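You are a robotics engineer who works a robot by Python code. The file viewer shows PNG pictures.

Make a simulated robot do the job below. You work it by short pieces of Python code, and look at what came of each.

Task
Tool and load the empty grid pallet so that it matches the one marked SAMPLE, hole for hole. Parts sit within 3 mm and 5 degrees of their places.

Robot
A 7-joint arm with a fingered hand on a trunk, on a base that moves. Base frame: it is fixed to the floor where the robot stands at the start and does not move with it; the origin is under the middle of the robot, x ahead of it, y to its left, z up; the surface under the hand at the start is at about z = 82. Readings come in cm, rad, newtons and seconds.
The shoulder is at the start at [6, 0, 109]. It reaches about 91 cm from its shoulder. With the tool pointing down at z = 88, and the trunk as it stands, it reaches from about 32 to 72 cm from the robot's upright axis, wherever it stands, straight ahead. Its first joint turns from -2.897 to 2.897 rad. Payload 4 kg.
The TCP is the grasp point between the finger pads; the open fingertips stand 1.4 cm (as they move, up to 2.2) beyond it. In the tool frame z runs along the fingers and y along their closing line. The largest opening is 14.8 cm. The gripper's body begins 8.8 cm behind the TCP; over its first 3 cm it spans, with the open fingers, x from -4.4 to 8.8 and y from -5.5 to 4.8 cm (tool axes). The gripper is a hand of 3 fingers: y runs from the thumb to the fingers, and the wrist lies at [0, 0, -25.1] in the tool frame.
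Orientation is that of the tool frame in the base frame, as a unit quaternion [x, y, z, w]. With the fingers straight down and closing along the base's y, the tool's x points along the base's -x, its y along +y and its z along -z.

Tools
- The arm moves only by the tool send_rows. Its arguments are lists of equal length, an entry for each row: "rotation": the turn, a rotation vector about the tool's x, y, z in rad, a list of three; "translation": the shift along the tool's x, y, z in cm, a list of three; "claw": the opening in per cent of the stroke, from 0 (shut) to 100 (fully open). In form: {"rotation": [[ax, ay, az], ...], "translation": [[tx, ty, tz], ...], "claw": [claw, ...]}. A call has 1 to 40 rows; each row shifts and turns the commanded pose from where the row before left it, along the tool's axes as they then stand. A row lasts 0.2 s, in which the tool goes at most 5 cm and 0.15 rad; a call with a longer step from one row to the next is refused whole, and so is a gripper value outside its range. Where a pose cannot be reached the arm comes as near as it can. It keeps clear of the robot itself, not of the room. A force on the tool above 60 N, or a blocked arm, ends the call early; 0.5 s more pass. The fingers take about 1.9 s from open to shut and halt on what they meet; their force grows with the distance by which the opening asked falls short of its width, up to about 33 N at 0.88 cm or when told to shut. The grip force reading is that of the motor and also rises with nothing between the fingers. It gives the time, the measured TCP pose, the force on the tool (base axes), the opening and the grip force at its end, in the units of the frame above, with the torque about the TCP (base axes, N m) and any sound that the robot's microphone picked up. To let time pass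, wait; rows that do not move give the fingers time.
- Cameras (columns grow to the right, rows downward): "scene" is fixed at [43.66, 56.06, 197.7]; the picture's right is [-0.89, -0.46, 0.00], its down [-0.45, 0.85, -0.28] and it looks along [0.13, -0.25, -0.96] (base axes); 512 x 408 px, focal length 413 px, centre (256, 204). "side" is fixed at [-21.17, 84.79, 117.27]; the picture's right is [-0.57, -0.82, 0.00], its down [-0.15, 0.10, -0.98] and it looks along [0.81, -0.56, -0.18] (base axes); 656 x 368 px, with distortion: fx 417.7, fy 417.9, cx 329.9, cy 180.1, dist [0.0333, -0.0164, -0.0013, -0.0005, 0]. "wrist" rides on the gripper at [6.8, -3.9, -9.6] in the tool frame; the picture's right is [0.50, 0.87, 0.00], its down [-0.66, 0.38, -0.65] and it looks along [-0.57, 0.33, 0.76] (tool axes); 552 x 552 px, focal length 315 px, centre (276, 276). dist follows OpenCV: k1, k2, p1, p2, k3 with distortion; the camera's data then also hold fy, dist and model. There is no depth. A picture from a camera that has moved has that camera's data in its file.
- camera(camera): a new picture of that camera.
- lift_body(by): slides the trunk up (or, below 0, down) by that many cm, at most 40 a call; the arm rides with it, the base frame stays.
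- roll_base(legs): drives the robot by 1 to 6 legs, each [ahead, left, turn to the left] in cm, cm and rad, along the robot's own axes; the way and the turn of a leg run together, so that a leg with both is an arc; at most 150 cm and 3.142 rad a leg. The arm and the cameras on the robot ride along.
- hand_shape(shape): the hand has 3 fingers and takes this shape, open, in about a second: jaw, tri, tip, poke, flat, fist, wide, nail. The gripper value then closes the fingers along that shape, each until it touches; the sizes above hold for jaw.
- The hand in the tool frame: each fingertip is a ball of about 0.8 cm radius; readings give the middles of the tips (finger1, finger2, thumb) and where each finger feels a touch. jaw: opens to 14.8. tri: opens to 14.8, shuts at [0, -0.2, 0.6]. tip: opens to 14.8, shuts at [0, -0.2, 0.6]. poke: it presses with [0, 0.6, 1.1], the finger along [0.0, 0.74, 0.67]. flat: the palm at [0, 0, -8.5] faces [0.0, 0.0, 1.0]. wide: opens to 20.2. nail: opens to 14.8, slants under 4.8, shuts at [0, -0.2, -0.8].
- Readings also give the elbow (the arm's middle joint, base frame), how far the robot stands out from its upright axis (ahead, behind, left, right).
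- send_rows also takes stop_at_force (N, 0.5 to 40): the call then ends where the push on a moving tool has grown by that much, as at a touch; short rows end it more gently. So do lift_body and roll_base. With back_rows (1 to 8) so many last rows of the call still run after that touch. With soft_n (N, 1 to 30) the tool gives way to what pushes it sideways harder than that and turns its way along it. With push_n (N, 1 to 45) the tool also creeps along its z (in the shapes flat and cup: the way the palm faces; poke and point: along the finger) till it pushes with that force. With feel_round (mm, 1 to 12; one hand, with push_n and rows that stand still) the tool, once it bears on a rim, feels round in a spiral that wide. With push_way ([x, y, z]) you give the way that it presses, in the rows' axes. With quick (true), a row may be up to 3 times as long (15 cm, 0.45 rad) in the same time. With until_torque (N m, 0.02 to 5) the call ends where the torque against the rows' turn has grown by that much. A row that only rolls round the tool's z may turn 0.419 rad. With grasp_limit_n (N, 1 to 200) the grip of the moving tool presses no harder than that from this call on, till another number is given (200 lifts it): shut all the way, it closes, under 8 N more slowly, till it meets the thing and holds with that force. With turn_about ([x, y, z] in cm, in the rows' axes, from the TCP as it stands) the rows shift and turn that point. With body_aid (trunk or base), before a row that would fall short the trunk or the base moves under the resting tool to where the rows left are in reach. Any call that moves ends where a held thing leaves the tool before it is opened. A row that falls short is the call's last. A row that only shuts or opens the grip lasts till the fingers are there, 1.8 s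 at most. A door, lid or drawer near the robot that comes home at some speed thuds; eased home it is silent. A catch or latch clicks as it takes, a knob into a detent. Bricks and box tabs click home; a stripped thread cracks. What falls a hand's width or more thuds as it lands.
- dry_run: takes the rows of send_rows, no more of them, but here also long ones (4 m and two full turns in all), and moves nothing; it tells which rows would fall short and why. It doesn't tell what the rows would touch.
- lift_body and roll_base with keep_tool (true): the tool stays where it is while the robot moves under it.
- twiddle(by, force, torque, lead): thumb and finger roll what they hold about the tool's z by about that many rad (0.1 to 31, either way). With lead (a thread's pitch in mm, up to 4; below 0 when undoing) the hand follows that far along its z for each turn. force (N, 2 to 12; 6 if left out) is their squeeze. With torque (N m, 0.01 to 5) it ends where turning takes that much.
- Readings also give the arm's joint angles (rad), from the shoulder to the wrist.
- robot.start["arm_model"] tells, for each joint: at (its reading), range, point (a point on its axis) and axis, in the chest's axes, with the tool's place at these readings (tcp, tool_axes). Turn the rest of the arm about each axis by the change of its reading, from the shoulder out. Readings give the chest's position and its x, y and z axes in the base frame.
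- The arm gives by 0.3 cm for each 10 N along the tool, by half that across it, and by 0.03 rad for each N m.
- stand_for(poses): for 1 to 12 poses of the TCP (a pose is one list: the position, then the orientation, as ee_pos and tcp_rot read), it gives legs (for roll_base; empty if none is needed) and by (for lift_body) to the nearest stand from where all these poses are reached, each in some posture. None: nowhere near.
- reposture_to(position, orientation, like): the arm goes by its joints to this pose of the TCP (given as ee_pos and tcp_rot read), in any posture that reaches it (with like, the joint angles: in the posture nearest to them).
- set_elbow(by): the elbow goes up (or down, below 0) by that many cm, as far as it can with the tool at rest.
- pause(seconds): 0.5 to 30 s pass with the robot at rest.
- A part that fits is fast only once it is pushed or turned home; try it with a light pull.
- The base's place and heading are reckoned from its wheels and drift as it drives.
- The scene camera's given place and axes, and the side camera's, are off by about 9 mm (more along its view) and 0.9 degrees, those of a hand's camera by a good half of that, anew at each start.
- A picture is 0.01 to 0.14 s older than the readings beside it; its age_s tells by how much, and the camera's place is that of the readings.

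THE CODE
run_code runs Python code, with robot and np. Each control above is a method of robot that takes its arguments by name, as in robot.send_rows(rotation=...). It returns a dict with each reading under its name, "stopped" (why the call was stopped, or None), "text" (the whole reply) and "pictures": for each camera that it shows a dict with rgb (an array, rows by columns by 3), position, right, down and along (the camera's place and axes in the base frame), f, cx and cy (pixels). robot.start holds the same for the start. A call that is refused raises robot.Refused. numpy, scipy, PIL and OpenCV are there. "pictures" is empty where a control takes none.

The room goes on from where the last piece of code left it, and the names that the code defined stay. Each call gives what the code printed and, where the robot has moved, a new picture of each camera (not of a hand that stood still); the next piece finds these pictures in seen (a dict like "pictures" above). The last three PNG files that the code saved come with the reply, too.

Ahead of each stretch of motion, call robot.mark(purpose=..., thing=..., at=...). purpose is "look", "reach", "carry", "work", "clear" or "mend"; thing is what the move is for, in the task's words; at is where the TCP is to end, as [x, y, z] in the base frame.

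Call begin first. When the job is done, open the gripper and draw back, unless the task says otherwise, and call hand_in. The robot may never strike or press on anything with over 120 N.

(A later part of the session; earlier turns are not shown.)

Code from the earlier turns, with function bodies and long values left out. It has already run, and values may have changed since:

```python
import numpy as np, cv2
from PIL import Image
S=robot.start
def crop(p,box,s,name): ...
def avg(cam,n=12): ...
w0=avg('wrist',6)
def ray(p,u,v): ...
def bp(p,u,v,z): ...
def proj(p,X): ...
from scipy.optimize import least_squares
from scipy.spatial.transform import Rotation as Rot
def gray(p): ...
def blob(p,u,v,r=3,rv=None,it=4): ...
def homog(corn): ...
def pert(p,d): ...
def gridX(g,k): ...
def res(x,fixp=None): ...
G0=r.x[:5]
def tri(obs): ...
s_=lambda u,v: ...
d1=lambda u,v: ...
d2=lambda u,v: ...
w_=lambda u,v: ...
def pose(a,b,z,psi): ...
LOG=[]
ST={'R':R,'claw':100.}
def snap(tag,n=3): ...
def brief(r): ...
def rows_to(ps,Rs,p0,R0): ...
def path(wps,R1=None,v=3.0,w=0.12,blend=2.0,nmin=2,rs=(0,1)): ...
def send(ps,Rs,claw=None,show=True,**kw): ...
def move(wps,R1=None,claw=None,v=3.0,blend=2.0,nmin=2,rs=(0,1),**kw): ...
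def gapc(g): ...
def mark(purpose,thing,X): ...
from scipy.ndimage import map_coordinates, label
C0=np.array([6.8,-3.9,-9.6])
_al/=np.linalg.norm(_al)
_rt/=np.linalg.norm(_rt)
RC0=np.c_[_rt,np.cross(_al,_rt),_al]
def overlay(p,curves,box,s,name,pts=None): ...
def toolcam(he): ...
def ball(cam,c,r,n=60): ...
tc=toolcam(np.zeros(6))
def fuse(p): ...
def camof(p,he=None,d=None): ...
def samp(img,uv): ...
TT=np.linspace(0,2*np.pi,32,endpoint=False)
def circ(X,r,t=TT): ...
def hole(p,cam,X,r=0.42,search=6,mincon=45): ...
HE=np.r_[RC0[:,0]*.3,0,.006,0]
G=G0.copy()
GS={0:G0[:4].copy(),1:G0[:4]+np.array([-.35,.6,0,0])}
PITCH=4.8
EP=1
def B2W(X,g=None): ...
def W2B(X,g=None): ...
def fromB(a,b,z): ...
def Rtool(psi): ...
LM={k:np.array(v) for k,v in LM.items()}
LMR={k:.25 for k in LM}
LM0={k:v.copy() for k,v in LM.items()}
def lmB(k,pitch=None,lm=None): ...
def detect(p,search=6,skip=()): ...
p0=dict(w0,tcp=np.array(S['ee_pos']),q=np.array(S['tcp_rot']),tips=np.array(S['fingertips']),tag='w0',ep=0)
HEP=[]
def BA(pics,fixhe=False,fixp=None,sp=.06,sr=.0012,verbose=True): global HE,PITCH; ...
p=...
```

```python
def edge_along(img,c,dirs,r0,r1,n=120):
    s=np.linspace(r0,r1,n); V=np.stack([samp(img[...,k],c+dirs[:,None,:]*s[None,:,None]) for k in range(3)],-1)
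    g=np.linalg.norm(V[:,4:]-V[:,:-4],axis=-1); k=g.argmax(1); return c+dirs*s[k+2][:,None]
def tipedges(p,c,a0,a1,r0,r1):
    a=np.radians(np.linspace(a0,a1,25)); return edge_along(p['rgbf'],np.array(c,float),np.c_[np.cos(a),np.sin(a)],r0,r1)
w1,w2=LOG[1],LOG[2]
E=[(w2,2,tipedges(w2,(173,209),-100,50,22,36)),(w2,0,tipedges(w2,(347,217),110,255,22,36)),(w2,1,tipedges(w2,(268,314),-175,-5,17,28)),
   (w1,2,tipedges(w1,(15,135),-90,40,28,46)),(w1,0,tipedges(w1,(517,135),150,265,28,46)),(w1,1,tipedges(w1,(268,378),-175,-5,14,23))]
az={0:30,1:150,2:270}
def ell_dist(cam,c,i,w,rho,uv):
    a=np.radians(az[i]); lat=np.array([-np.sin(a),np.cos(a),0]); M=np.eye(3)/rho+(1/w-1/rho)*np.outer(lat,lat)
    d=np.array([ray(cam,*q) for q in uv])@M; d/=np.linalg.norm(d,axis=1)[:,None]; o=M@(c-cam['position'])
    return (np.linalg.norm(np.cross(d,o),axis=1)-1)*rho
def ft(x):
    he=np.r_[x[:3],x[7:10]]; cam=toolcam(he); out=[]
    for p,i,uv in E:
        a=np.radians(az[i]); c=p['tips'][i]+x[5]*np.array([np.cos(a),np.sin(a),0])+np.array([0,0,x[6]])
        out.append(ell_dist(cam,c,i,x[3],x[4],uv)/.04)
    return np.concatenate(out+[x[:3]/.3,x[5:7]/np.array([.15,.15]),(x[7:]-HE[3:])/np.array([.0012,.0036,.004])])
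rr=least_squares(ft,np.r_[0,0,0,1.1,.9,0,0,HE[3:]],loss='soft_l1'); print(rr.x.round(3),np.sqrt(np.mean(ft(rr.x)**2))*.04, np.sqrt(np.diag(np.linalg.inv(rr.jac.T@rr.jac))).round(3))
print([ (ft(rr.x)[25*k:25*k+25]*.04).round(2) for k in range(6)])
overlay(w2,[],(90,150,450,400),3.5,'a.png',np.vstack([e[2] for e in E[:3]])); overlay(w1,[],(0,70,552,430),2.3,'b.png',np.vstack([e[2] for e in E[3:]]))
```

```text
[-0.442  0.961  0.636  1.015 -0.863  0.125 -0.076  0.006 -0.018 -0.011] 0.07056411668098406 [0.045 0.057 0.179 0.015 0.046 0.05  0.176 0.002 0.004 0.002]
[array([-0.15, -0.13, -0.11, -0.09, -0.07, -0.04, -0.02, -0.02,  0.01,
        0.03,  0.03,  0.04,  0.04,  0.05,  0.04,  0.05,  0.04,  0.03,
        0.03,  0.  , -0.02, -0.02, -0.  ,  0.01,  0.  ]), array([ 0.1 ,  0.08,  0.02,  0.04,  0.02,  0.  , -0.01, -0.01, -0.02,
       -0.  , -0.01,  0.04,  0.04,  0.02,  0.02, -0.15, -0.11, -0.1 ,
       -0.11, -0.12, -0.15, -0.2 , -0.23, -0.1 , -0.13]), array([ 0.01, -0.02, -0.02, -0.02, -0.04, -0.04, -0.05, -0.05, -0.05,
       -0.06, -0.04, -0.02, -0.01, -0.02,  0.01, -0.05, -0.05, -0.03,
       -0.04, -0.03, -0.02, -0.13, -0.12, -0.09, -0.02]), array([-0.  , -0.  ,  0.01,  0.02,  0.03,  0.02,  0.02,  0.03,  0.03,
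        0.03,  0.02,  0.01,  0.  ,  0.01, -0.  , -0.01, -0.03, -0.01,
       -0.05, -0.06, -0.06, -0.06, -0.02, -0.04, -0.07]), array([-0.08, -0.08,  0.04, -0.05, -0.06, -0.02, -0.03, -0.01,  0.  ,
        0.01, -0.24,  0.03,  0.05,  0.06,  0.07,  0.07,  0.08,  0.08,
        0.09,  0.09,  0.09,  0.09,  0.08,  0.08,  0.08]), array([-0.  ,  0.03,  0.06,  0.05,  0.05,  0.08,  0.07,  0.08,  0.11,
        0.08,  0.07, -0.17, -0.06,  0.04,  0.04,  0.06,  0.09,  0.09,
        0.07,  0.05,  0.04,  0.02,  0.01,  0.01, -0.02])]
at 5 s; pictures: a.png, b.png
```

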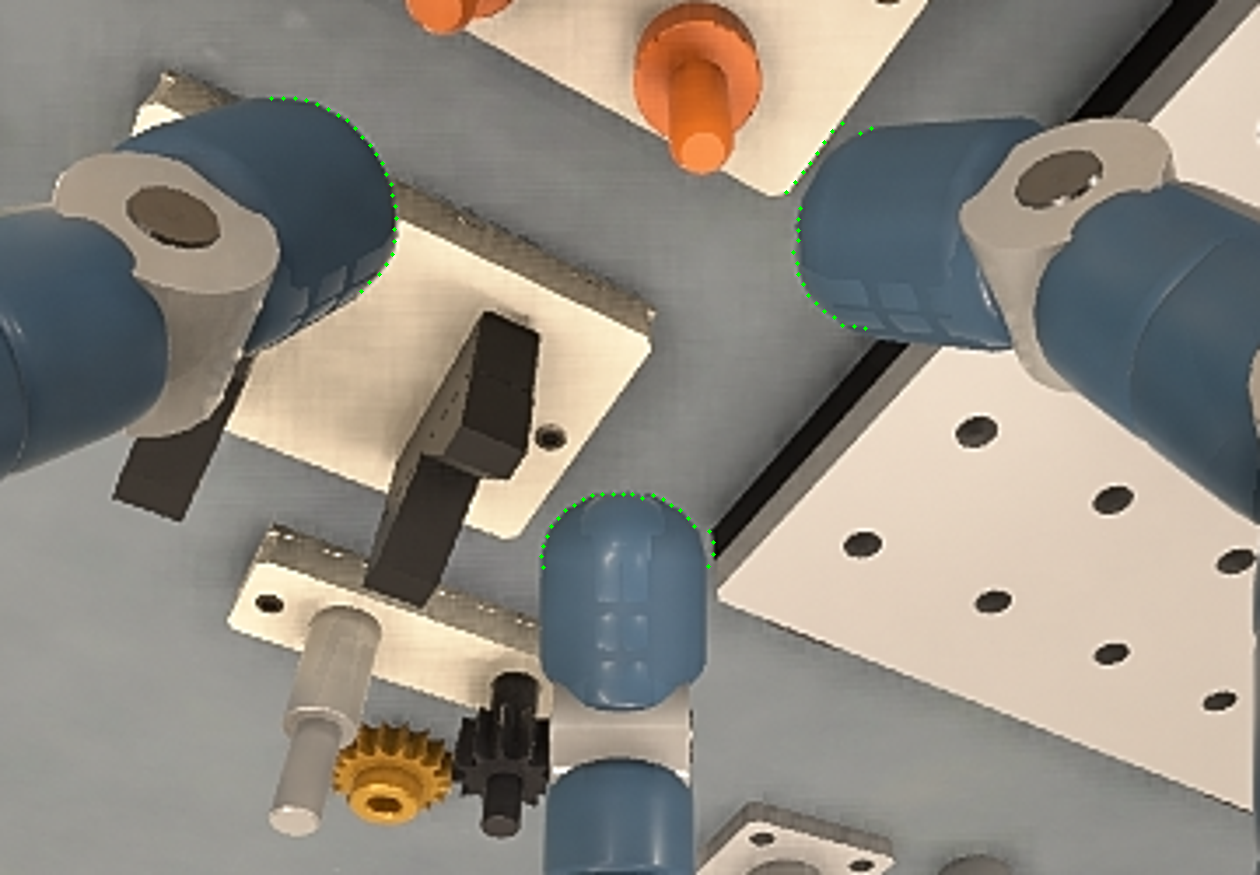

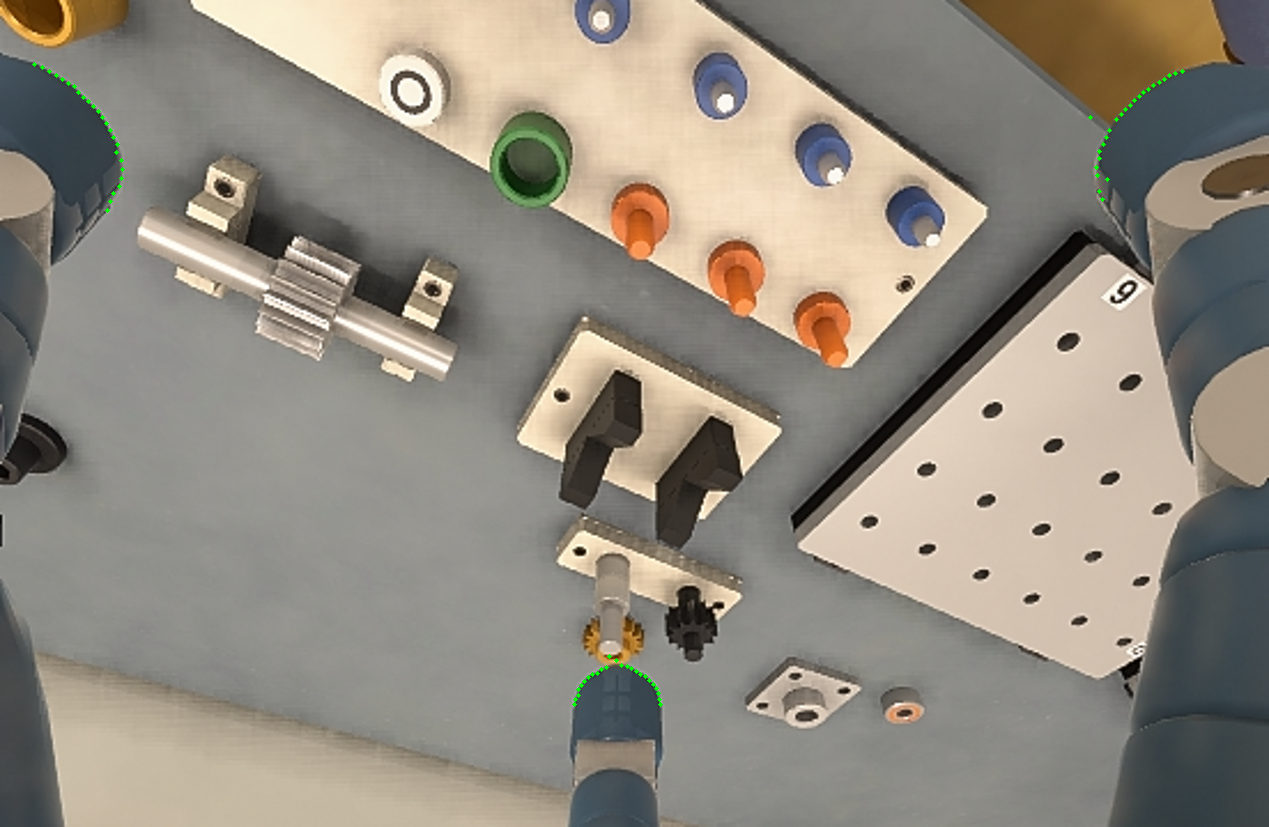

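```python
def brief(r):
    return dict(stop=r['stopped'],B=W2B(np.array(r['ee_pos'])).round(2).tolist(),F=r['ft_force'],T=r['torque'],gap=r['finger_gap'],gf=r['finger_force'])
r=move([fromB(5.5,-35,7)],Rtool(80),claw=gapc(3.2),v=2.5); print(r['text']); print(ST['cp'])
def look(tag,search=6,skip=()):
    p=snap(tag); p['ep']=EP; p['cp']=ST['cp'].copy(); fuse(p); detect(p,search,skip); return p
p=look('w3',10); print(list(p['obs'])); cam=camof(p)
overlay(p,[proj(cam,circ(B2W(lmB((i,j))),.5)) for i in range(4) for j in range(6)],(0,0,552,552),2.2,'a.png',np.array(list(p['obs'].values())))
```

```text
{'stop': None, 'B': [5.37, -35.05, 6.92], 'F': [0.5, 0.1, 0.4], 'T': [-0.02, 0.0, 0.01], 'gap': 3.16, 'gf': 0.0}
time: 7.5
ee_pos: [55.91, 16.36, 92.33]
tcp_rot: [-0.269, 0.963, 0.0, -0.001]
ft_force: [0.5, 0.1, 0.4]
torque: [-0.02, 0.0, 0.01]
finger_gap: 3.16
finger_force: 0.0
shape: jaw
fingertips: [[2.14, 1.16, 0.64], [-1.98, 1.21, 0.42], [0.0, -2.45, 0.59]]
joint angles: [-0.099, 0.23, -0.272, 2.272, 0.098, 0.651, -2.686]
elbow: [37.32, 28.11, 140.79]
joints allow a turn about the tool's z of: [6.283, -0.349]
trunk travel left (down, up): [-52.5, 6.5]
robot x, y, heading: [20.53, 33.92, -0.326]
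stands out: [44.7, 33.1, 32.7, 32.6]
chest position: [20.67, 33.76, 108.93]
chest axes: [[0.9466, -0.3225, 0.0001], [0.3225, 0.9466, -0.0001], [0.0, 0.0001, 1.0]]
[56.04880637 16.36688102 92.40636471]
[(0, 0), (0, 2), (0, 3), (0, 4), (0, 5), (1, 0), (1, 1), (1, 2), (1, 3), (1, 4), (3, 2), (3, 3), (3, 4), (3, 5)]
at 7 s; pictures: scene, wrist, side, a.png
```

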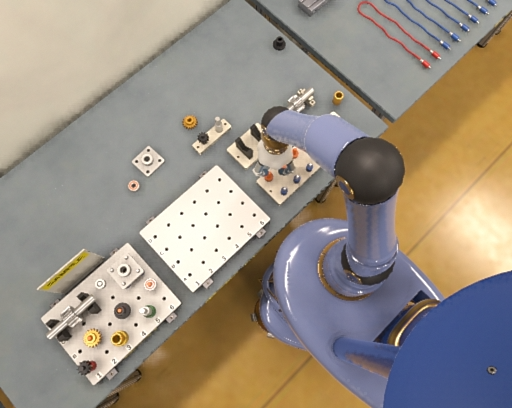

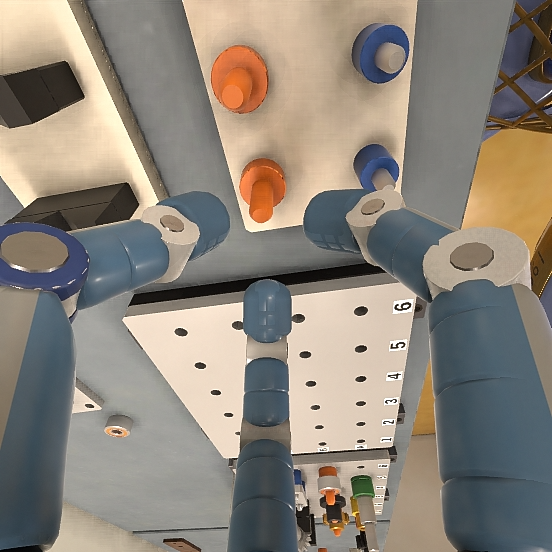

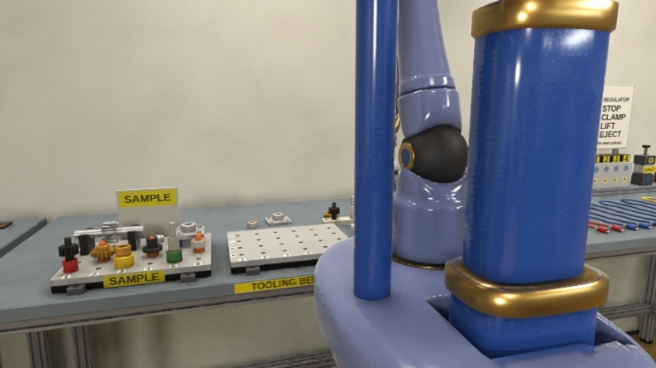

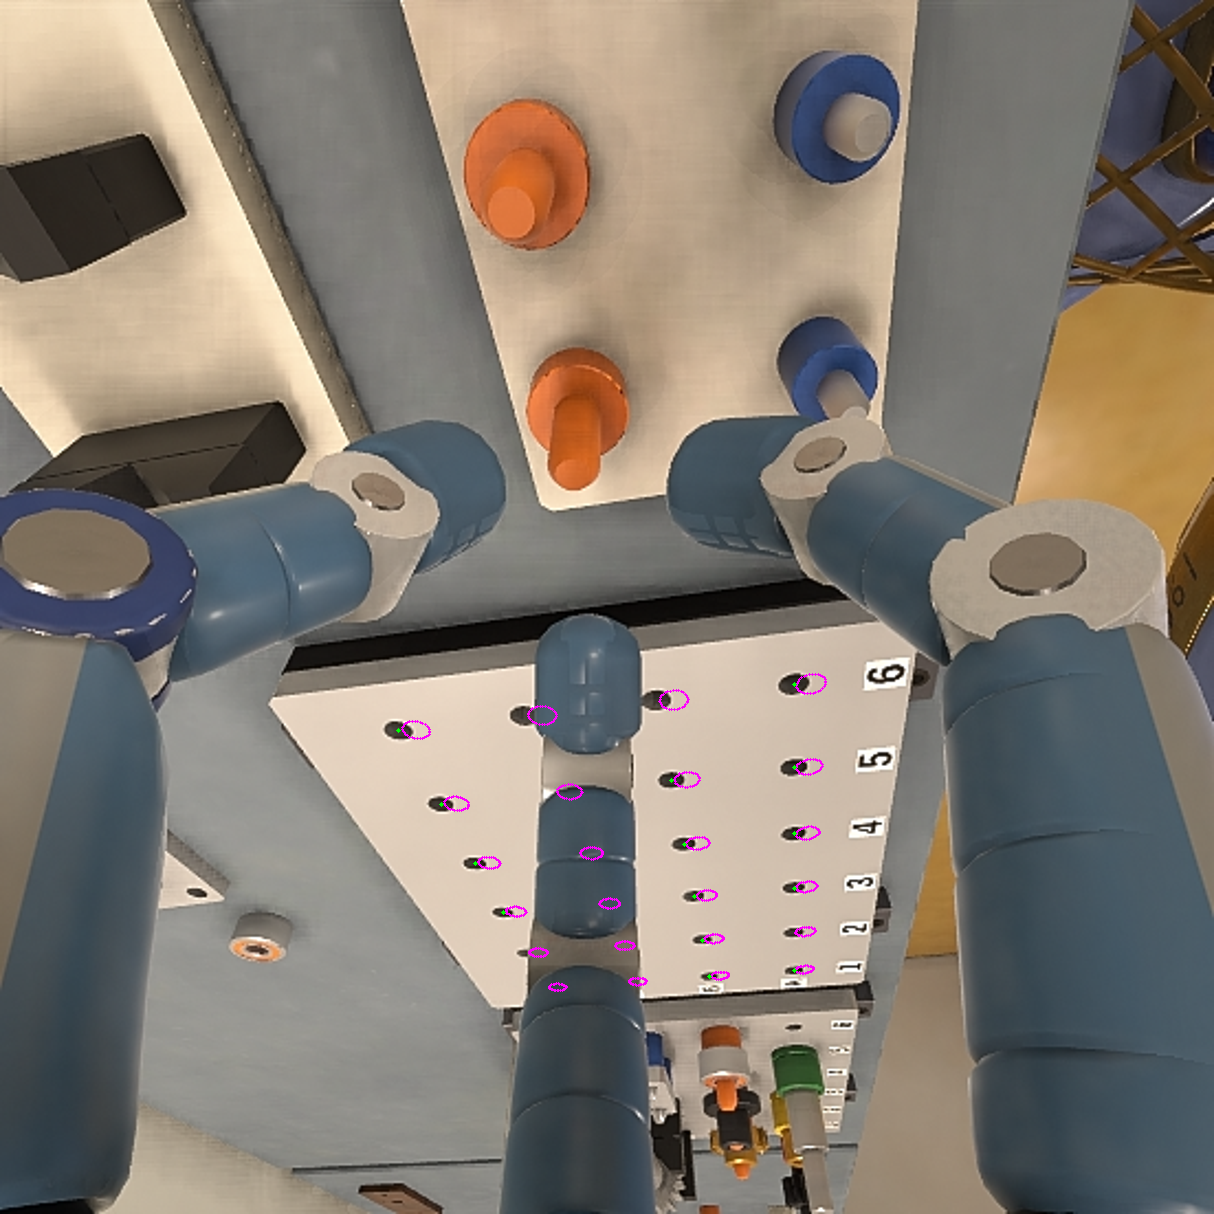

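```python
w3=LOG[3]
import inspect
BA(LOG)
E=[(w2,2,tipedges(w2,(173,209),-100,50,22,36)),(w2,0,tipedges(w2,(347,217),110,200,22,36)),(w2,1,tipedges(w2,(268,314),-175,-35,17,28)),
   (w1,2,tipedges(w1,(15,135),-90,40,28,46)),(w1,0,tipedges(w1,(517,135),150,265,28,46)),(w1,1,tipedges(w1,(268,378),-175,-5,14,23)),
   (w3,2,tipedges(w3,(201,220),-100,50,22,34)),(w3,0,tipedges(w3,(333,219),110,255,22,34)),(w3,1,tipedges(w3,(267,303),-175,-5,19,28))]
def ft(x):
    he=np.r_[x[:3],x[7:10]]; cam=toolcam(he); out=[]
    for n,(p,i,uv) in enumerate(E):
        a=np.radians(az[i]); c=p['tips'][i]+x[5]*np.array([np.cos(a),np.sin(a),0])+np.array([0,0,x[6]])+x[10+3*n:13+3*n]
        out.append(ell_dist(cam,c,i,x[3],x[4],uv)/.05)
    return np.concatenate(out+[(x[:3]-HE[:3])/np.array([.08,.08,.6]),x[5:7]/np.array([.1,.1]),(x[7:10]-HE[3:])/.001,x[10:]/.06])
rr=least_squares(ft,np.r_[HE[:3],1.1,.9,0,0,HE[3:],np.zeros(27)],loss='soft_l1'); print(rr.x[:10].round(3), np.sqrt(np.diag(np.linalg.inv(rr.jac.T@rr.jac)))[:10].round(3)); print(rr.x[10:].reshape(-1,3).round(2))
```

```text
HE [-4.566e-01  5.183e-01  5.000e-04  4.600e-03  4.000e-04 -5.000e-04] sd [0.1038 0.0992 0.3    0.001  0.0035 0.0041] pitch 4.807 0.019
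{0: array([63.0731, 51.3133, 85.5307, -0.332 ]), 1: array([62.7163, 51.5667, 85.4497, -0.328 ])}
w0 17 rms 0.11 max 0.26 [-0.  0.  0.] [ 0.3 -0.2  0. ]
w1 16 rms 0.07 max 0.19 [-0.    0.    0.01] [ 0.2 -0.1 -0. ]
w2 8 rms 0.06 max 0.11 [ 0.02 -0.02  0.02] [-0.4 -0.1  0.1]
w3 14 rms 0.05 max 0.14 [-0.02  0.02 -0.04] [-0.5  0.4 -0.1]
[-5.560e-01  6.990e-01  7.480e-01  1.035e+00  1.004e+00  2.080e-01
 -1.300e-02  5.000e-03  1.000e-03 -1.000e-03] [0.072 0.044 0.148 0.018 0.029 0.063 0.101 0.001 0.001 0.001]
[[ 0.   -0.13 -0.  ]
 [ 0.05 -0.05  0.04]
 [-0.01 -0.06  0.  ]
 [-0.01  0.02  0.  ]
 [-0.06  0.09 -0.03]
 [-0.04  0.02 -0.11]
 [ 0.05  0.03  0.01]
 [ 0.03  0.04 -0.  ]
 [ 0.03 -0.09  0.04]]
at 7 s; pictures: none, as the robot has not moved
```

```python
HE0=np.array([-.55,.68,.68,0,0,0]); HES=np.array([.12,.08,.12,.007,.007,.007])
def BA(pics,fixhe=False,fixp=4.8,sp=.05,sr=.001,verbose=True):
    global HE,PITCH
    eps=sorted({p['ep'] for p in pics}); lk=[k for k in LM if any(k in p['obs'] for p in pics)]
    x0=np.r_[HE,PITCH,np.concatenate([GS[e] for e in eps]),np.concatenate([LM[k] for k in lk]) if lk else [],np.concatenate([p.get('d',np.zeros(6)) for p in pics])]
    he0=HE.copy()
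    def un(x):
        i=7+4*len(eps); j=i+3*len(lk)
        return x[:6],x[6],dict(zip(eps,x[7:i].reshape(-1,4))),dict(LM,**dict(zip(lk,x[i:j].reshape(-1,3)))),x[j:].reshape(-1,6)
    def f(x,parts=False):
        he,pt,gs,lm,ds=un(x); out=[]; per=[]
        for p,d in zip(pics,ds):
            if p['obs']:
                X=B2W(np.array([lmB(k,pt,lm) for k in p['obs']]),gs[p['ep']]); e=proj(camof(p,he,d),X)-np.array(list(p['obs'].values())); out.append(e.ravel()/.15); per.append(e)
            else: per.append(np.zeros((0,2)))
            out+= [d[:3]/sp,d[3:]/sr]
        out+=[(he-he0)/1e-5] if fixhe else [(he-HE0)/HES]
        out+=[(lm[k]-LM0[k])/.5 for k in lk]
        out.append([(pt-fixp)/1e-4 if fixp else (pt-4.83)/.03])
        return per if parts else np.concatenate(out)
    r=least_squares(f,x0,loss='soft_l1',f_scale=2.,x_scale='jac',max_nfev=25)
    he,pt,gs,lm,ds=un(r.x); HE=he.copy(); PITCH=pt; GS.update({e:g.copy() for e,g in gs.items()}); LM.update(lm)
    for p,d in zip(pics,ds): p['d']=d.copy()
    if verbose:
        print('HE',he.round(4).tolist(),'pitch',round(pt,3),{e:g.round(4).tolist() for e,g in gs.items()})
        if verbose>1:
            for p,e in zip(pics,f(r.x,True)): print(p['tag'],len(e),'rms',np.sqrt((e**2).mean()).round(2) if len(e) else 0,p['d'][:3].round(2),(p['d'][3:]*1e3).round(1))
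np.set_printoptions(suppress=True,linewidth=160)
BA(LOG,verbose=2)
def camB(p):
    c=camof(p); g=GS[p['ep']]; o=W2B(np.zeros(3),g)
    return dict(c,position=W2B(c['position'],g),**{k:W2B(c[k],g)-o for k in('right','down','along')})
T48=np.linspace(0,2*np.pi,48,endpoint=False)
def hulls(cam,segs,X,Rm=None):
    "segs: (r0,z0,r1,z1) frusta; returns convex outlines"
    out=[]
    for r0,z0,r1,z1 in segs:
        Q=np.r_[circ([0,0,z0],r0,T48),circ([0,0,z1],r1,T48)]
        if Rm is not None: Q=Q@Rm.T
        uv=proj(cam,Q+X); i=cv2.convexHull(uv.astype(np.float32),returnPoints=False)[:,0]; out.append(uv[i])
    return out
def sdist(H,q):
    D=[]
    for h in H:
        e=np.roll(h,-1,0)-h; L=np.linalg.norm(e,axis=1); k=L>1e-6; n=np.c_[e[k,1],-e[k,0]]/L[k,None]; hk=h[k]
        if ((hk-h.mean(0))*n).sum()<0: n=-n
        D.append((q@n.T-(hk*n).sum(1)).max(1))
    return np.min(D,0)
def outline(H,step=1.5):
    Q=[];N=[]
    for h in H:
        hc=np.r_[h,h[:1]]; s=np.r_[0,np.cumsum(np.linalg.norm(np.diff(hc,axis=0),axis=1))]; t=np.arange(0,s[-1],step)
        q=np.c_[np.interp(t,s,hc[:,0]),np.interp(t,s,hc[:,1])]; e=np.roll(q,-1,0)-np.roll(q,1,0); n=np.c_[e[:,1],-e[:,0]]; n/=np.linalg.norm(n,axis=1)[:,None]
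        if ((q-q.mean(0))*n).sum()<0: n=-n
        k=sdist(H,q+n*1.0)>.8; Q.append(q[k]); N.append(n[k])
    return np.vstack(Q),np.vstack(N)
def feat(p,kind):
    I=p['rgbf']; R_,G_,B_=I[...,0],I[...,1],I[...,2]; s=I.sum(2)/3+25
    return dict(orange=(R_-B_)/s,red=(R_-G_)/s,yellow=((R_+G_)/2-B_)/s,green=(G_-(R_+B_)/2)/s*2,blue=(B_-(R_+G_)/2)/s*1.5,dark=-I.mean(2)/120,light=I.mean(2)/120)[kind]
def findedges(p,kind,H,w,thr=.2,mask=None):
    Q,N=outline(H); s=np.arange(-w-1,w+1.01,.25); U=Q[:,None]+N[:,None]*s[None,:,None]
    if kind=='any':
        V=np.stack([samp(p['rgbf'][...,k],U) for k in range(3)],-1); g=np.linalg.norm(V[:,:-8]-V[:,8:],axis=-1)/100
    else:
        V=samp(feat(p,kind),U); g=V[:,:-8]-V[:,8:]
    k=g.argmax(1); ok=(g.max(1)>thr)&(k>0)&(k<g.shape[1]-1)&(Q.min(1)>w+2)&(Q.max(1)<550-w)
    sk=s[4:-4]; W=np.clip(g-.6*g.max(1,keepdims=True),0,None)*(np.abs(sk[None]-sk[k][:,None])<1.5); off=(W*sk).sum(1)/(W.sum(1)+1e-9)
    q=Q+N*off[:,None]
    if kind!='any':   # refine on colour mixing, which is linear
        t=np.arange(-2,2.01,.25); U=q[:,None]+N[:,None]*t[None,:,None]; V=np.stack([samp(p['rgbf'][...,c],U) for c in range(3)],-1)
        d=V[:,0]-V[:,-1]; al=((V-V[:,-1:])*d[:,None]).sum(-1)/((d*d).sum(-1)[:,None]+1e-6); o2=(al.mean(1)-.5)*4.25
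        q=q+N*np.where((np.abs(o2)<1.)&(np.linalg.norm(d,axis=1)>35),o2,0)[:,None]
    if mask is not None: ok&=mask(q)
    return q[ok]
def fitsil(model,x0,sig,views,ws=(6,3,2)):
    "model(x)->list of (segs,X,Rm,kind); views: list of (p,[indices])"
    x=np.array(x0,float); x0=x.copy(); sig=np.array(sig,float); cams=[camB(p) for p,_ in views]
    for w in ws:
        M=model(x); ed=[[findedges(p,M[i][3],hulls(c,*M[i][:3]),w) for i in idx] for (p,idx),c in zip(views,cams)]
        def f(x):
            M=model(x); return np.concatenate([sdist(hulls(c,*M[i][:3]),q)/.3 for (p,idx),c,e in zip(views,cams,ed) for i,q in zip(idx,e) if len(q)]+[(x-x0)/sig])
        r=least_squares(f,x,loss='cauchy' if w<4 else 'soft_l1',f_scale=1.5,x_scale=sig,diff_step=None,max_nfev=20); x=r.x
    e=r.fun[:-len(x)]*.3
    return x,(len(e),float(np.median(np.abs(e)).round(2)),float((np.abs(e)<.7).mean().round(2))),ed
def show(p,M,box,s,name,ed=None):
    c=camB(p); overlay(p,[outline(hulls(c,*m[:3]),1.5)[0] for m in M],box,s,name,None if ed is None else np.vstack(ed))
ZR=-1.2
def mO(x):
    zr,rc,hc,rp,hp,rt,ht=x[6:]
    return [([(rc,0,rc,hc),(rp,hc,rp,hp),(rp,hp,rt,ht)],np.array([x[2*i],x[2*i+1],zr]),None,'orange') for i in range(3)]
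xo,st,ed=fitsil(mO,[5.5,-35,5.5,-40.15,5.5,-45.3,-1.2,1,1,.5,3.6,.3,4.1],[1]*6+[.3]*7,[(p0,[0,1,2]),(w1,[0,1,2]),(w2,[0,1,2]),(w3,[0,1])])
print(xo.round(3),st); show(w3,mO(xo),(190,30,420,240),4,'a.png',ed[3])
```

```text
HE [-0.5228, 0.6216, 0.6799, 0.0049, 0.0015, -0.0018] pitch 4.8 {0: [62.9694, 51.3756, 84.8834, -0.3303], 1: [62.6836, 51.6235, 84.7959, -0.3263]}
w0 17 rms 0.11 [ 0. -0. -0.] [ 0.4 -0.2  0. ]
w1 16 rms 0.07 [-0.02  0.01  0.01] [ 0.2 -0.1  0.1]
w2 8 rms 0.06 [-0.01 -0.01  0.02] [-0.4  0.   0.2]
w3 14 rms 0.05 [ 0.03 -0.   -0.03] [-0.4  0.2 -0.2]
[  5.422 -34.974   5.422 -40.18    5.416 -45.39   -1.177   1.303   1.082   0.586   3.763   0.415   4.134] (1003, 0.13, 0.95)
at 7 s; pictures: a.png
```

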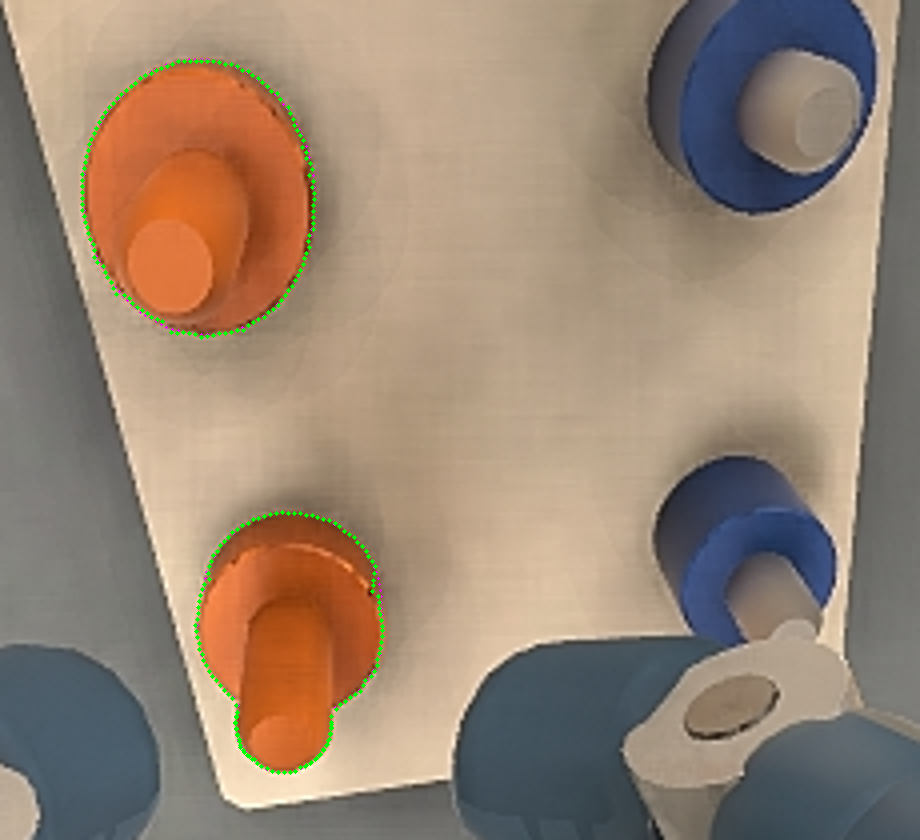

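```python
def mBl(x): return [([(x[8],0,x[8],x[9])],np.array([x[2*i],x[2*i+1],-1.18]),None,'blue') for i in range(4)]
xb,st,ed=fitsil(mBl,[-.8,-35,-.8,-40.2,-.8,-45.4,-.8,-50.6,1,1.9],[1]*8+[.3]*2,[(p0,[0,1,2,3]),(w1,[0,1,2,3]),(w2,[0,1]),(w3,[0,1])]); print('blue',xb.round(2),st)
XC={}
for n,kind,x0,vs in [('green','green',[5.4,-50.6,1.5,2.3],[p0,w1,w2]),('red','red',[-.8,-55.8,1.3,2.3],[p0,w1]),('yellow','yellow',[-.8,-61,2,2.3],[p0,w1]),('white','any',[5.4,-55.8,1.3,1.4],[p0,w1])]:
    m=lambda x:[([(x[2],0,x[2],x[3])],np.array([x[0],x[1],-1.18]),None,kind)]
    XC[n],st,ed=fitsil(m,x0,[1,1,.3,.3],[(p,[0]) for p in vs]); print(n,XC[n].round(2),st)
def triB(obs): 
    return tri([(camB(p),uv) for p,uv in obs])
print('blue tip',triB([(w1,(40+1171/3.2,556/3.2)),(w2,(771/2.2,210/2.2))]),triB([(w1,(40+1036/3.2,467/3.2)),(w2,(586/2.2,77/2.2)),(w3,(190+827/4,30+120/4))]))
print('white top',triB([(p0,(190+502/4,170+437/4)),(w1,(40+444/3.2,352/3.2))]))
M=mBl(xb)+[([(x[2],0,x[2],x[3])],np.array([x[0],x[1],-1.18]),None,'') for x in XC.values()]
show(w1,M,(90,0,420,190),3.6,'a.png')
```

```text
blue [ -0.79 -34.97  -0.8  -40.18  -0.79 -45.38  -0.78 -50.58   1.     1.91] (687, 0.17, 0.86)
green [  5.4  -50.59   1.59   1.55] (218, 0.26, 0.71)
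red [ -0.78 -55.81   1.32   2.22] (135, 0.18, 0.96)
yellow [ -0.77 -61.     1.88   1.67] (104, 0.27, 0.78)
white [  5.43 -55.81   0.94   0.86] (61, 0.42, 0.61)
blue tip (array([ -0.83104847, -35.01930882,   2.35871742]), [0.31, 0.55]) (array([ -0.8224257 , -40.20496117,   2.3929324 ]), [0.29, 0.45, 0.11])
white top (array([  5.38051662, -55.81649   ,   0.17980402]), [0.08, 0.12])
at 7 s; pictures: a.png
```

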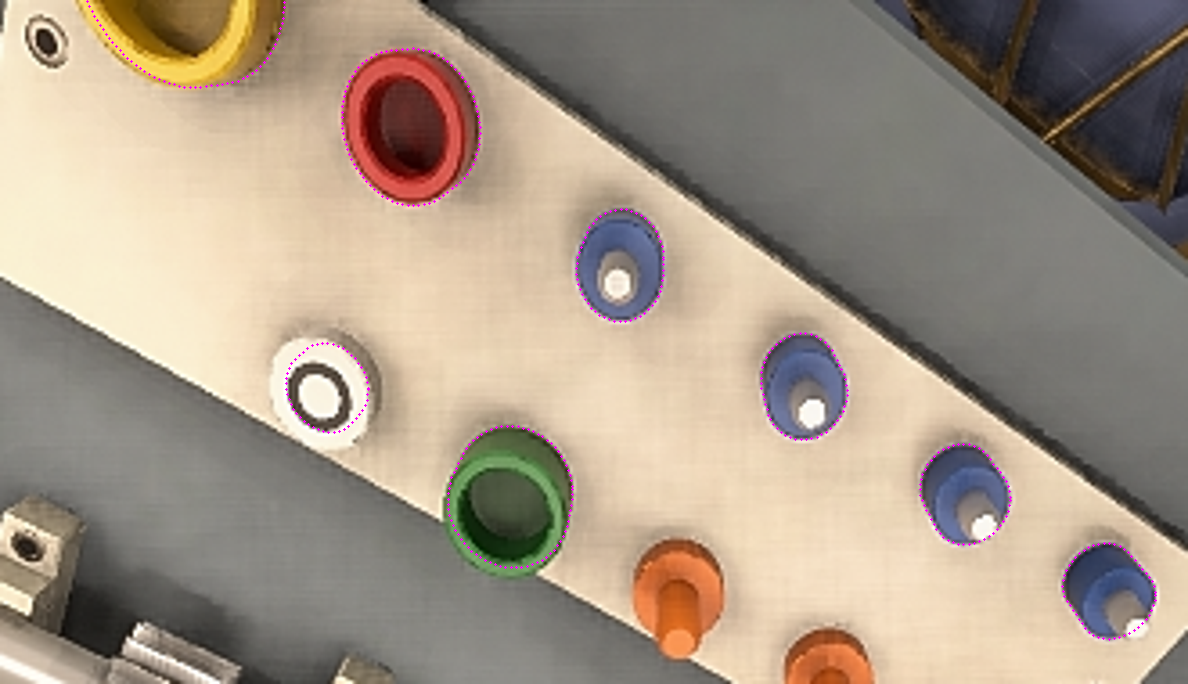

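```python
def truepose(p): return p['Tp']+p.get('d',np.zeros(6))[:3], Rot.from_rotvec(p.get('d',np.zeros(6))[3:])*p['TR']
def sync(p): ST['cp'],ST['cR']=truepose(p)
def hold(n,claw=None,**kw): return send([ST['cp']]*n,[ST['cR']]*n,claw,**kw)
def touches(r): return {k:v for k,v in r.items() if 'touch' in k or 'sound' in k or 'feel' in k}
sync(w3)
X=fromB(5.42,-34.98,1.55); mark('reach','orange locating pin',X)
r=move([X],Rtool(80),v=1.5,stop_at_force=5)
r=hold(1,0,grasp_limit_n=15); print(r['text'])
p=look('g1'); crop(p,(150,150,400,400),4,'a.png')
```

```text
{'stop': None, 'B': [5.52, -34.86, 1.32], 'F': [0.0, 0.7, 0.5], 'T': [0.01, 0.03, 0.01], 'gap': 3.16, 'gf': 0.1}
{'stop': None, 'B': [5.62, -34.98, 1.44], 'F': [-1.0, 0.3, 2.7], 'T': [0.07, 0.05, 0.0], 'gap': 0.79, 'gf': 14.8}
time: 11.8
ee_pos: [56.79, 16.69, 86.24]
tcp_rot: [-0.268, 0.964, 0.001, -0.002]
ft_force: [-1.0, 0.3, 2.7]
mean force: [-0.08, 0.27, 1.07]
torque: [0.07, 0.05, 0.0]
finger_gap: 0.79
finger_force: 14.8
shape: jaw
fingertips: [[1.12, 0.68, 0.67], [-1.31, 0.74, 0.7], [0.05, -1.07, 0.57]]
touch: [[1.04, 0.64, 1.52], [-1.09, 0.74, 1.51], [-0.07, -0.97, 1.19]]
joint angles: [-0.082, 0.403, -0.239, 2.286, 0.202, 0.475, -2.759]
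elbow: [41.85, 27.01, 138.45]
joints allow a turn about the tool's z of: [6.283, -1.396]
trunk travel left (down, up): [-52.5, 6.5]
robot x, y, heading: [20.53, 33.93, -0.326]
stands out: [45.0, 33.1, 32.7, 32.6]
chest position: [20.66, 33.76, 108.9]
chest axes: [[0.9466, -0.3225, 0.0001], [0.3225, 0.9466, -0.0001], [-0.0001, 0.0001, 1.0]]
at 12 s; pictures: scene, wrist, side, a.png
```

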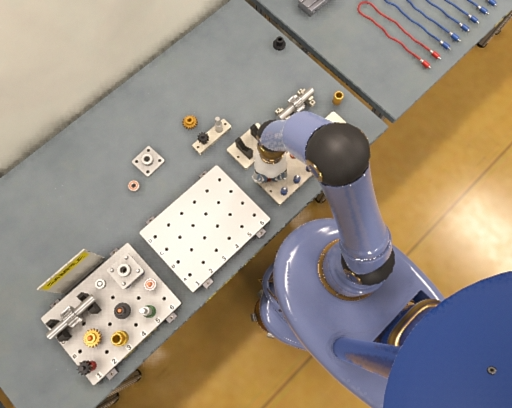

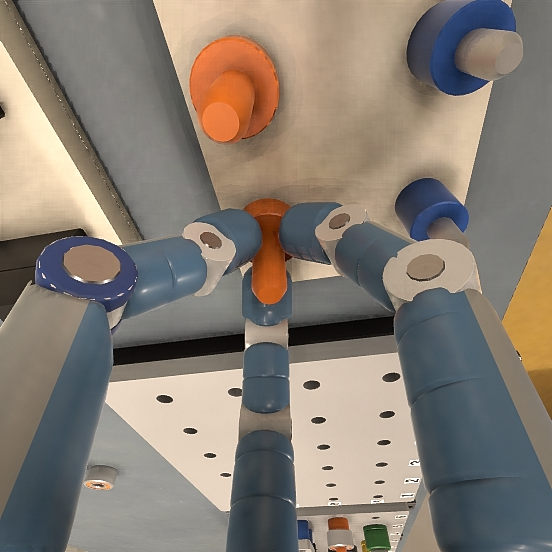

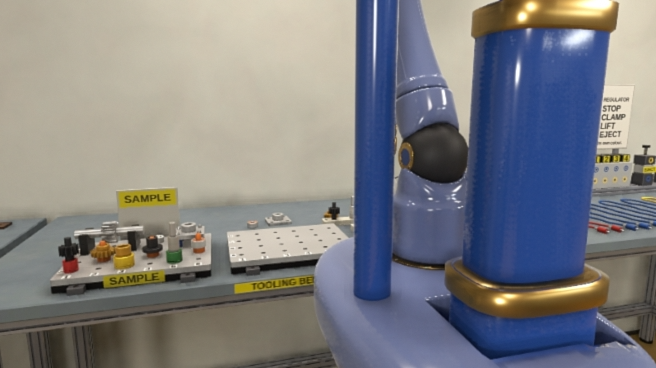

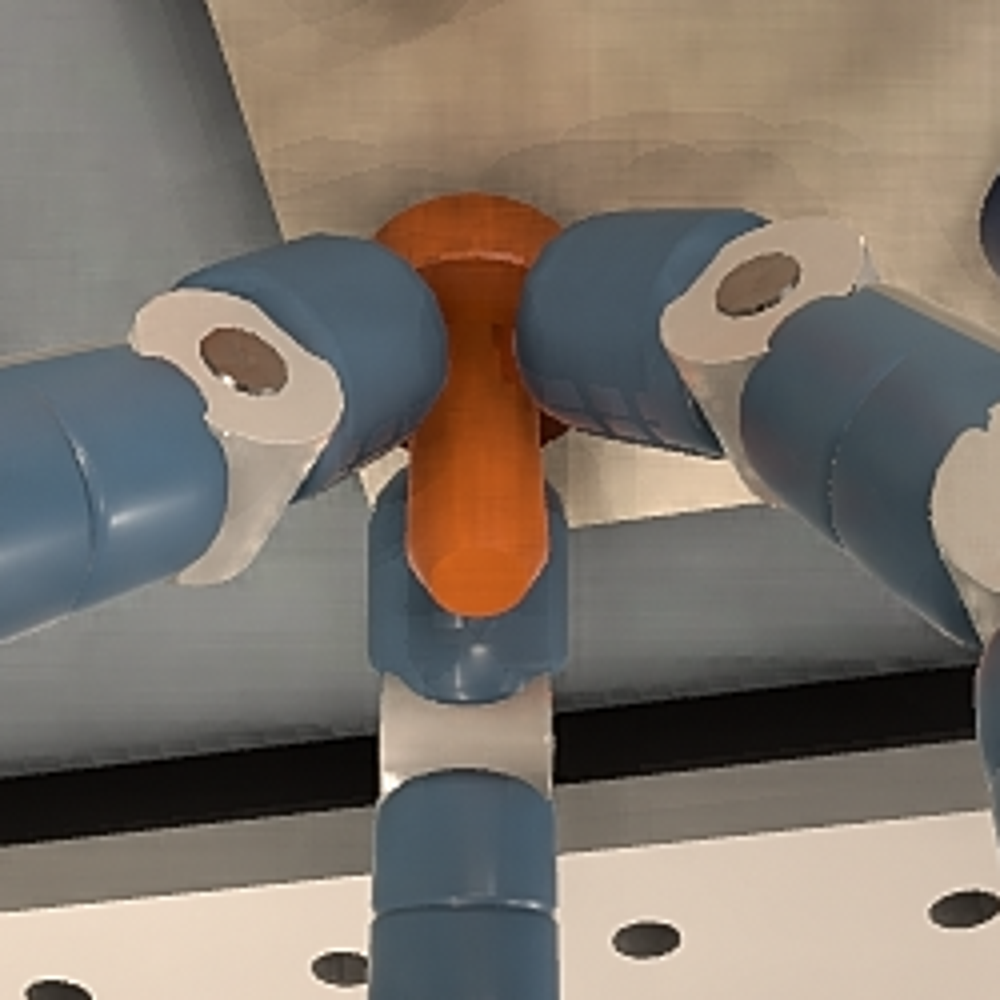

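```python
def upd(p,n=None):
    "refine this picture's pose on the grid"
    cam0=None
    def f(d):
        X=B2W(np.array([lmB(k) for k in p['obs']]),GS[p['ep']]) if p['obs'] else np.zeros((0,3))
        e=(proj(camof(p,HE,d),X)-np.array(list(p['obs'].values()))).ravel()/.15 if p['obs'] else []
        return np.r_[e,d[:3]/.07,d[3:]/.001]
    r=least_squares(f,np.zeros(6),loss='soft_l1',f_scale=2.,x_scale=[.1]*3+[.001]*3); p['d']=r.x
    T,Rr=truepose(p); dev=(Rot.from_euler('z',-GS[p['ep']][3])*Rr*Rot.from_quat([0,1,0,0]).inv()).as_euler('xyz',degrees=True)
    print(p['tag'],'n',len(p['obs']),'rms',round(float(np.sqrt(np.mean(r.fun[:-6]**2))*.15),2) if p['obs'] else None,'TCP',W2B(T).round(2),'cmd',W2B(p['cp']).round(2),'tilt',dev[:2].round(2),'psi',(dev[2]+30).round(2),'d',r.x[:3].round(2))
    return p
g1=upd(p); T,Rr=truepose(g1); off=Rr.inv().apply(fromB(5.42,-34.98,-1.18)-T); print('piece base in tool',off.round(2))
mark('carry','orange locating pin',fromB(4.8,-24,2.7))
c=W2B(ST['cp'])
r=move([fromB(c[0],c[1],c[2]+2.2)],v=1.0,stop_at_force=15)
if not r['stopped']:
    r=move([fromB(c[0],c[1],6.8),fromB(4.8,-24,6.8),fromB(4.8,-24,5.2)],v=3,blend=1.5); print(touches(r),r['fingertips'])
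    p=upd(look('h1')); crop(p,(170,130,370,330),5,'a.png')
```

```text
g1 n 16 rms 0.05 TCP [  5.44 -34.97   1.47] cmd [  5.42 -34.98   1.55] tilt [0.12 0.18] psi 79.85 d [-0.06  0.   -0.01]
piece base in tool [0.01 0.01 2.65]
{'stop': None, 'B': [5.57, -34.88, 3.67], 'F': [-0.6, 0.4, -0.5], 'T': [-0.01, -0.01, 0.03], 'gap': 0.8, 'gf': 14.9}
{'stop': None, 'B': [4.77, -24.1, 5.34], 'F': [-0.9, 0.3, 0.3], 'T': [0.0, 0.0, -0.03], 'gap': 0.8, 'gf': 14.9}
{'touch': [[1.14, 0.69, 1.58], [-1.08, 0.78, 1.6], [0.03, -1.18, 1.29]]} [[1.12, 0.68, 0.67], [-1.31, 0.74, 0.7], [0.08, -1.19, 0.54]]
h1 n 15 rms 0.1 TCP [  4.79 -24.14   5.33] cmd [  4.8 -24.    5.2] tilt [-0.05  0.26] psi 79.81 d [-0.02 -0.05 -0.05]
at 15 s; pictures: scene, wrist, side, a.png
```

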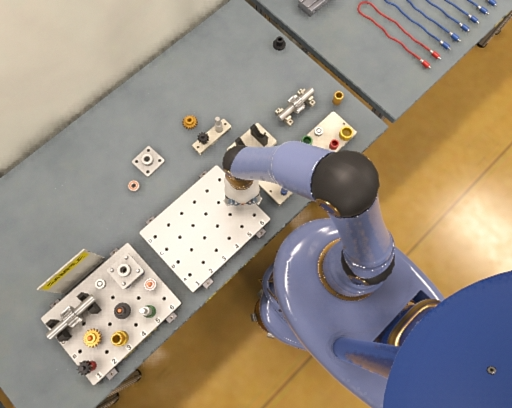

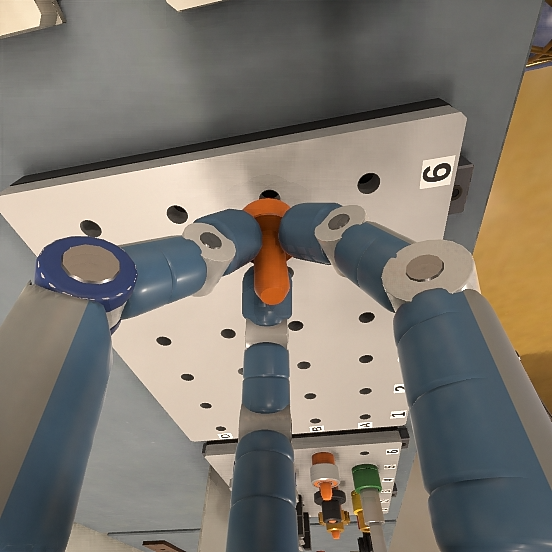

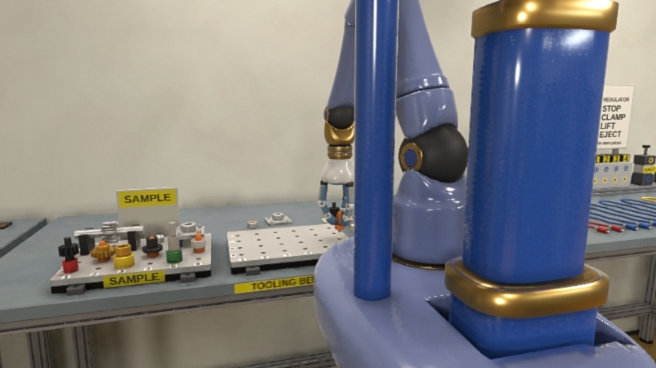

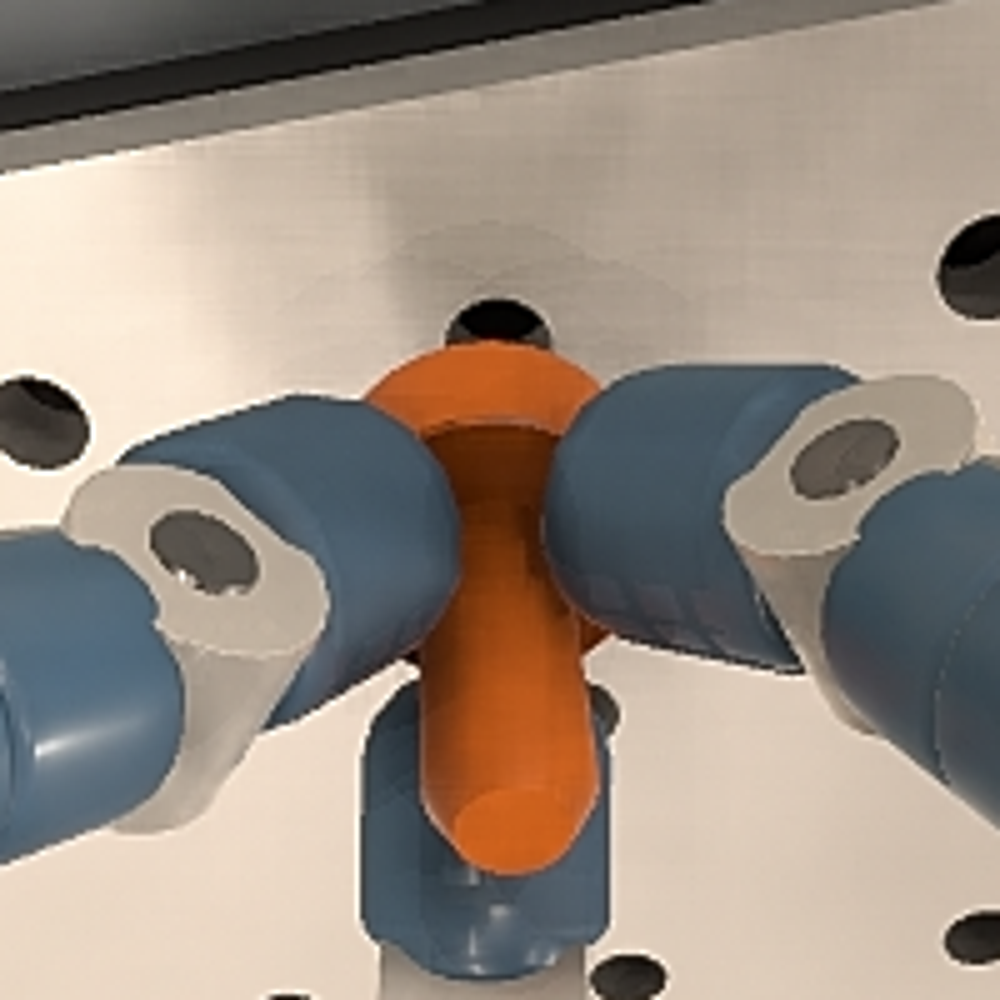

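```python
SEG=dict(orange=[(1.3,0,1.3,1.08),(.586,1.08,.586,3.76),(.586,3.76,.415,4.134)],blue=[(1.,0,1.,1.91)])
def held(p,segs,kind,off,name='a.png',ws=(4,2,1.5),sig=(.08,.08,.05,.03,.03),box=(190,150,350,350),sc=4,extra=()):
    T,Rr=truepose(p); base=W2B(T+Rr.apply(off)); gh=off[2]-.6   # grip height over base
    def m(x):
        Rm=Rot.from_rotvec([x[3],x[4],0]).as_matrix(); X=base+np.array([0,0,gh])+x[:3]-Rm@np.array([0,0,gh])
        return [(segs,X,Rm,kind)]+[(s,X,Rm,k) for s,k in extra]
    x,st,ed=fitsil(m,np.zeros(5),sig,[(p,list(range(1+len(extra))))],ws); M=m(x)
    if name: show(p,M,box,sc,name,ed[0])
    print('held shift',x[:3].round(2),'tilt deg',np.degrees(x[3:]).round(1),st,'base',M[0][1].round(2))
    return M[0][1],M[0][2]
h1=p
Xg,Rg=held(g1,SEG['orange'],'orange',off,None)
Xh,Rh=held(h1,SEG['orange'],'orange',off)
print('shank tip',(Xh+Rh@np.array([0,0,-1.2])).round(2))
```

```text
held shift [-0.03 -0.02  0.18] tilt deg [-0.2 -1.6] (125, 0.12, 0.94) base [  5.45 -35.01  -1.  ]
held shift [-0.06 -0.    0.18] tilt deg [-1.1 -3.4] (120, 0.19, 0.87) base [  4.83 -24.19   2.87]
shank tip [  4.9  -24.21   1.67]
at 15 s; pictures: a.png
```

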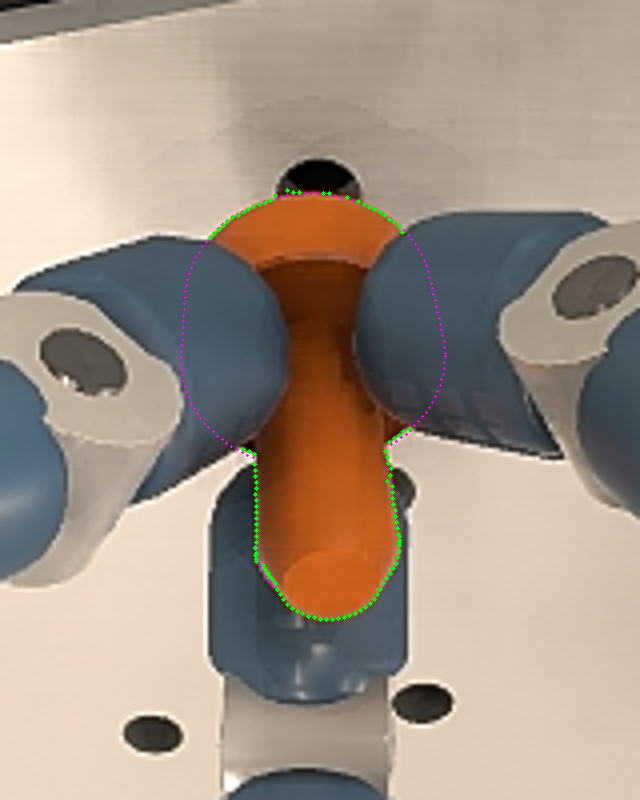

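```python
def Bdir(v): return B2W(v)-B2W([0,0,0])
def aim(p,Xh,Rh,target,k=0.85,tip=1.0):
    "TCP pose that puts the piece's base on target, upright"
    T,Rr=truepose(p); Rz=Rot.from_euler('z',GS[EP][3]); rv=Rot.from_matrix(Rh).as_rotvec(); dR=Rz*Rot.from_rotvec(-k*rv)*Rz.inv()
    tipW=B2W(Xh+Rh@np.array([0,0,-tip])); goal=B2W(np.array(target)+np.array([0,0,-tip]))
    return goal+dR.apply(T-tipW), dR*Rr
Tg,Rg_=aim(h1,Xh,Rh,[4.8,-24,0]); sync(h1); print(W2B(Tg))
up=np.array([0,0,1.])
r=move([Tg+up*2.0],Rg_,v=1.,nmin=3)
r=move([Tg-up*.1],v=.45,stop_at_force=5); print(touches(r))
p=upd(look('i1')); T,Rr=truepose(p); Xi,Ri=held(p,SEG['orange'],'orange',off)
```

```text
[  4.87839087 -23.98352019   2.46161528]
{'stop': None, 'B': [4.93, -23.88, 4.39], 'F': [0.4, 0.0, -0.7], 'T': [-0.01, 0.01, 0.02], 'gap': 0.8, 'gf': 14.8}
{'stop': "stopped in row 7: the force on the tool changed by as much as was asked; the commanded pose now lies on the row's line, as far along as the tool got", 'B': [4.92, -23.98, 2.69], 'F': [-2.3, -1.8, 2.0], 'T': [-0.02, 0.08, -0.01], 'gap': 0.84, 'gf': 15.0}
{'touch': [[1.13, 0.6, 1.51], [-1.16, 0.61, 1.47], [0.01, -1.07, 1.28]]}
i1 n 14 rms 0.09 TCP [  4.89 -23.93   2.64] cmd [  4.92 -23.98   2.69] tilt [2.74 1.33] psi 80.15 d [ 0.03 -0.   -0.02]
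held shift [ 0.06 -0.09  0.18] tilt deg [ 0.4 -0.5] (125, 0.13, 0.91) base [  4.82 -23.97   0.18]
at 18 s; pictures: scene, wrist, side, a.png
```

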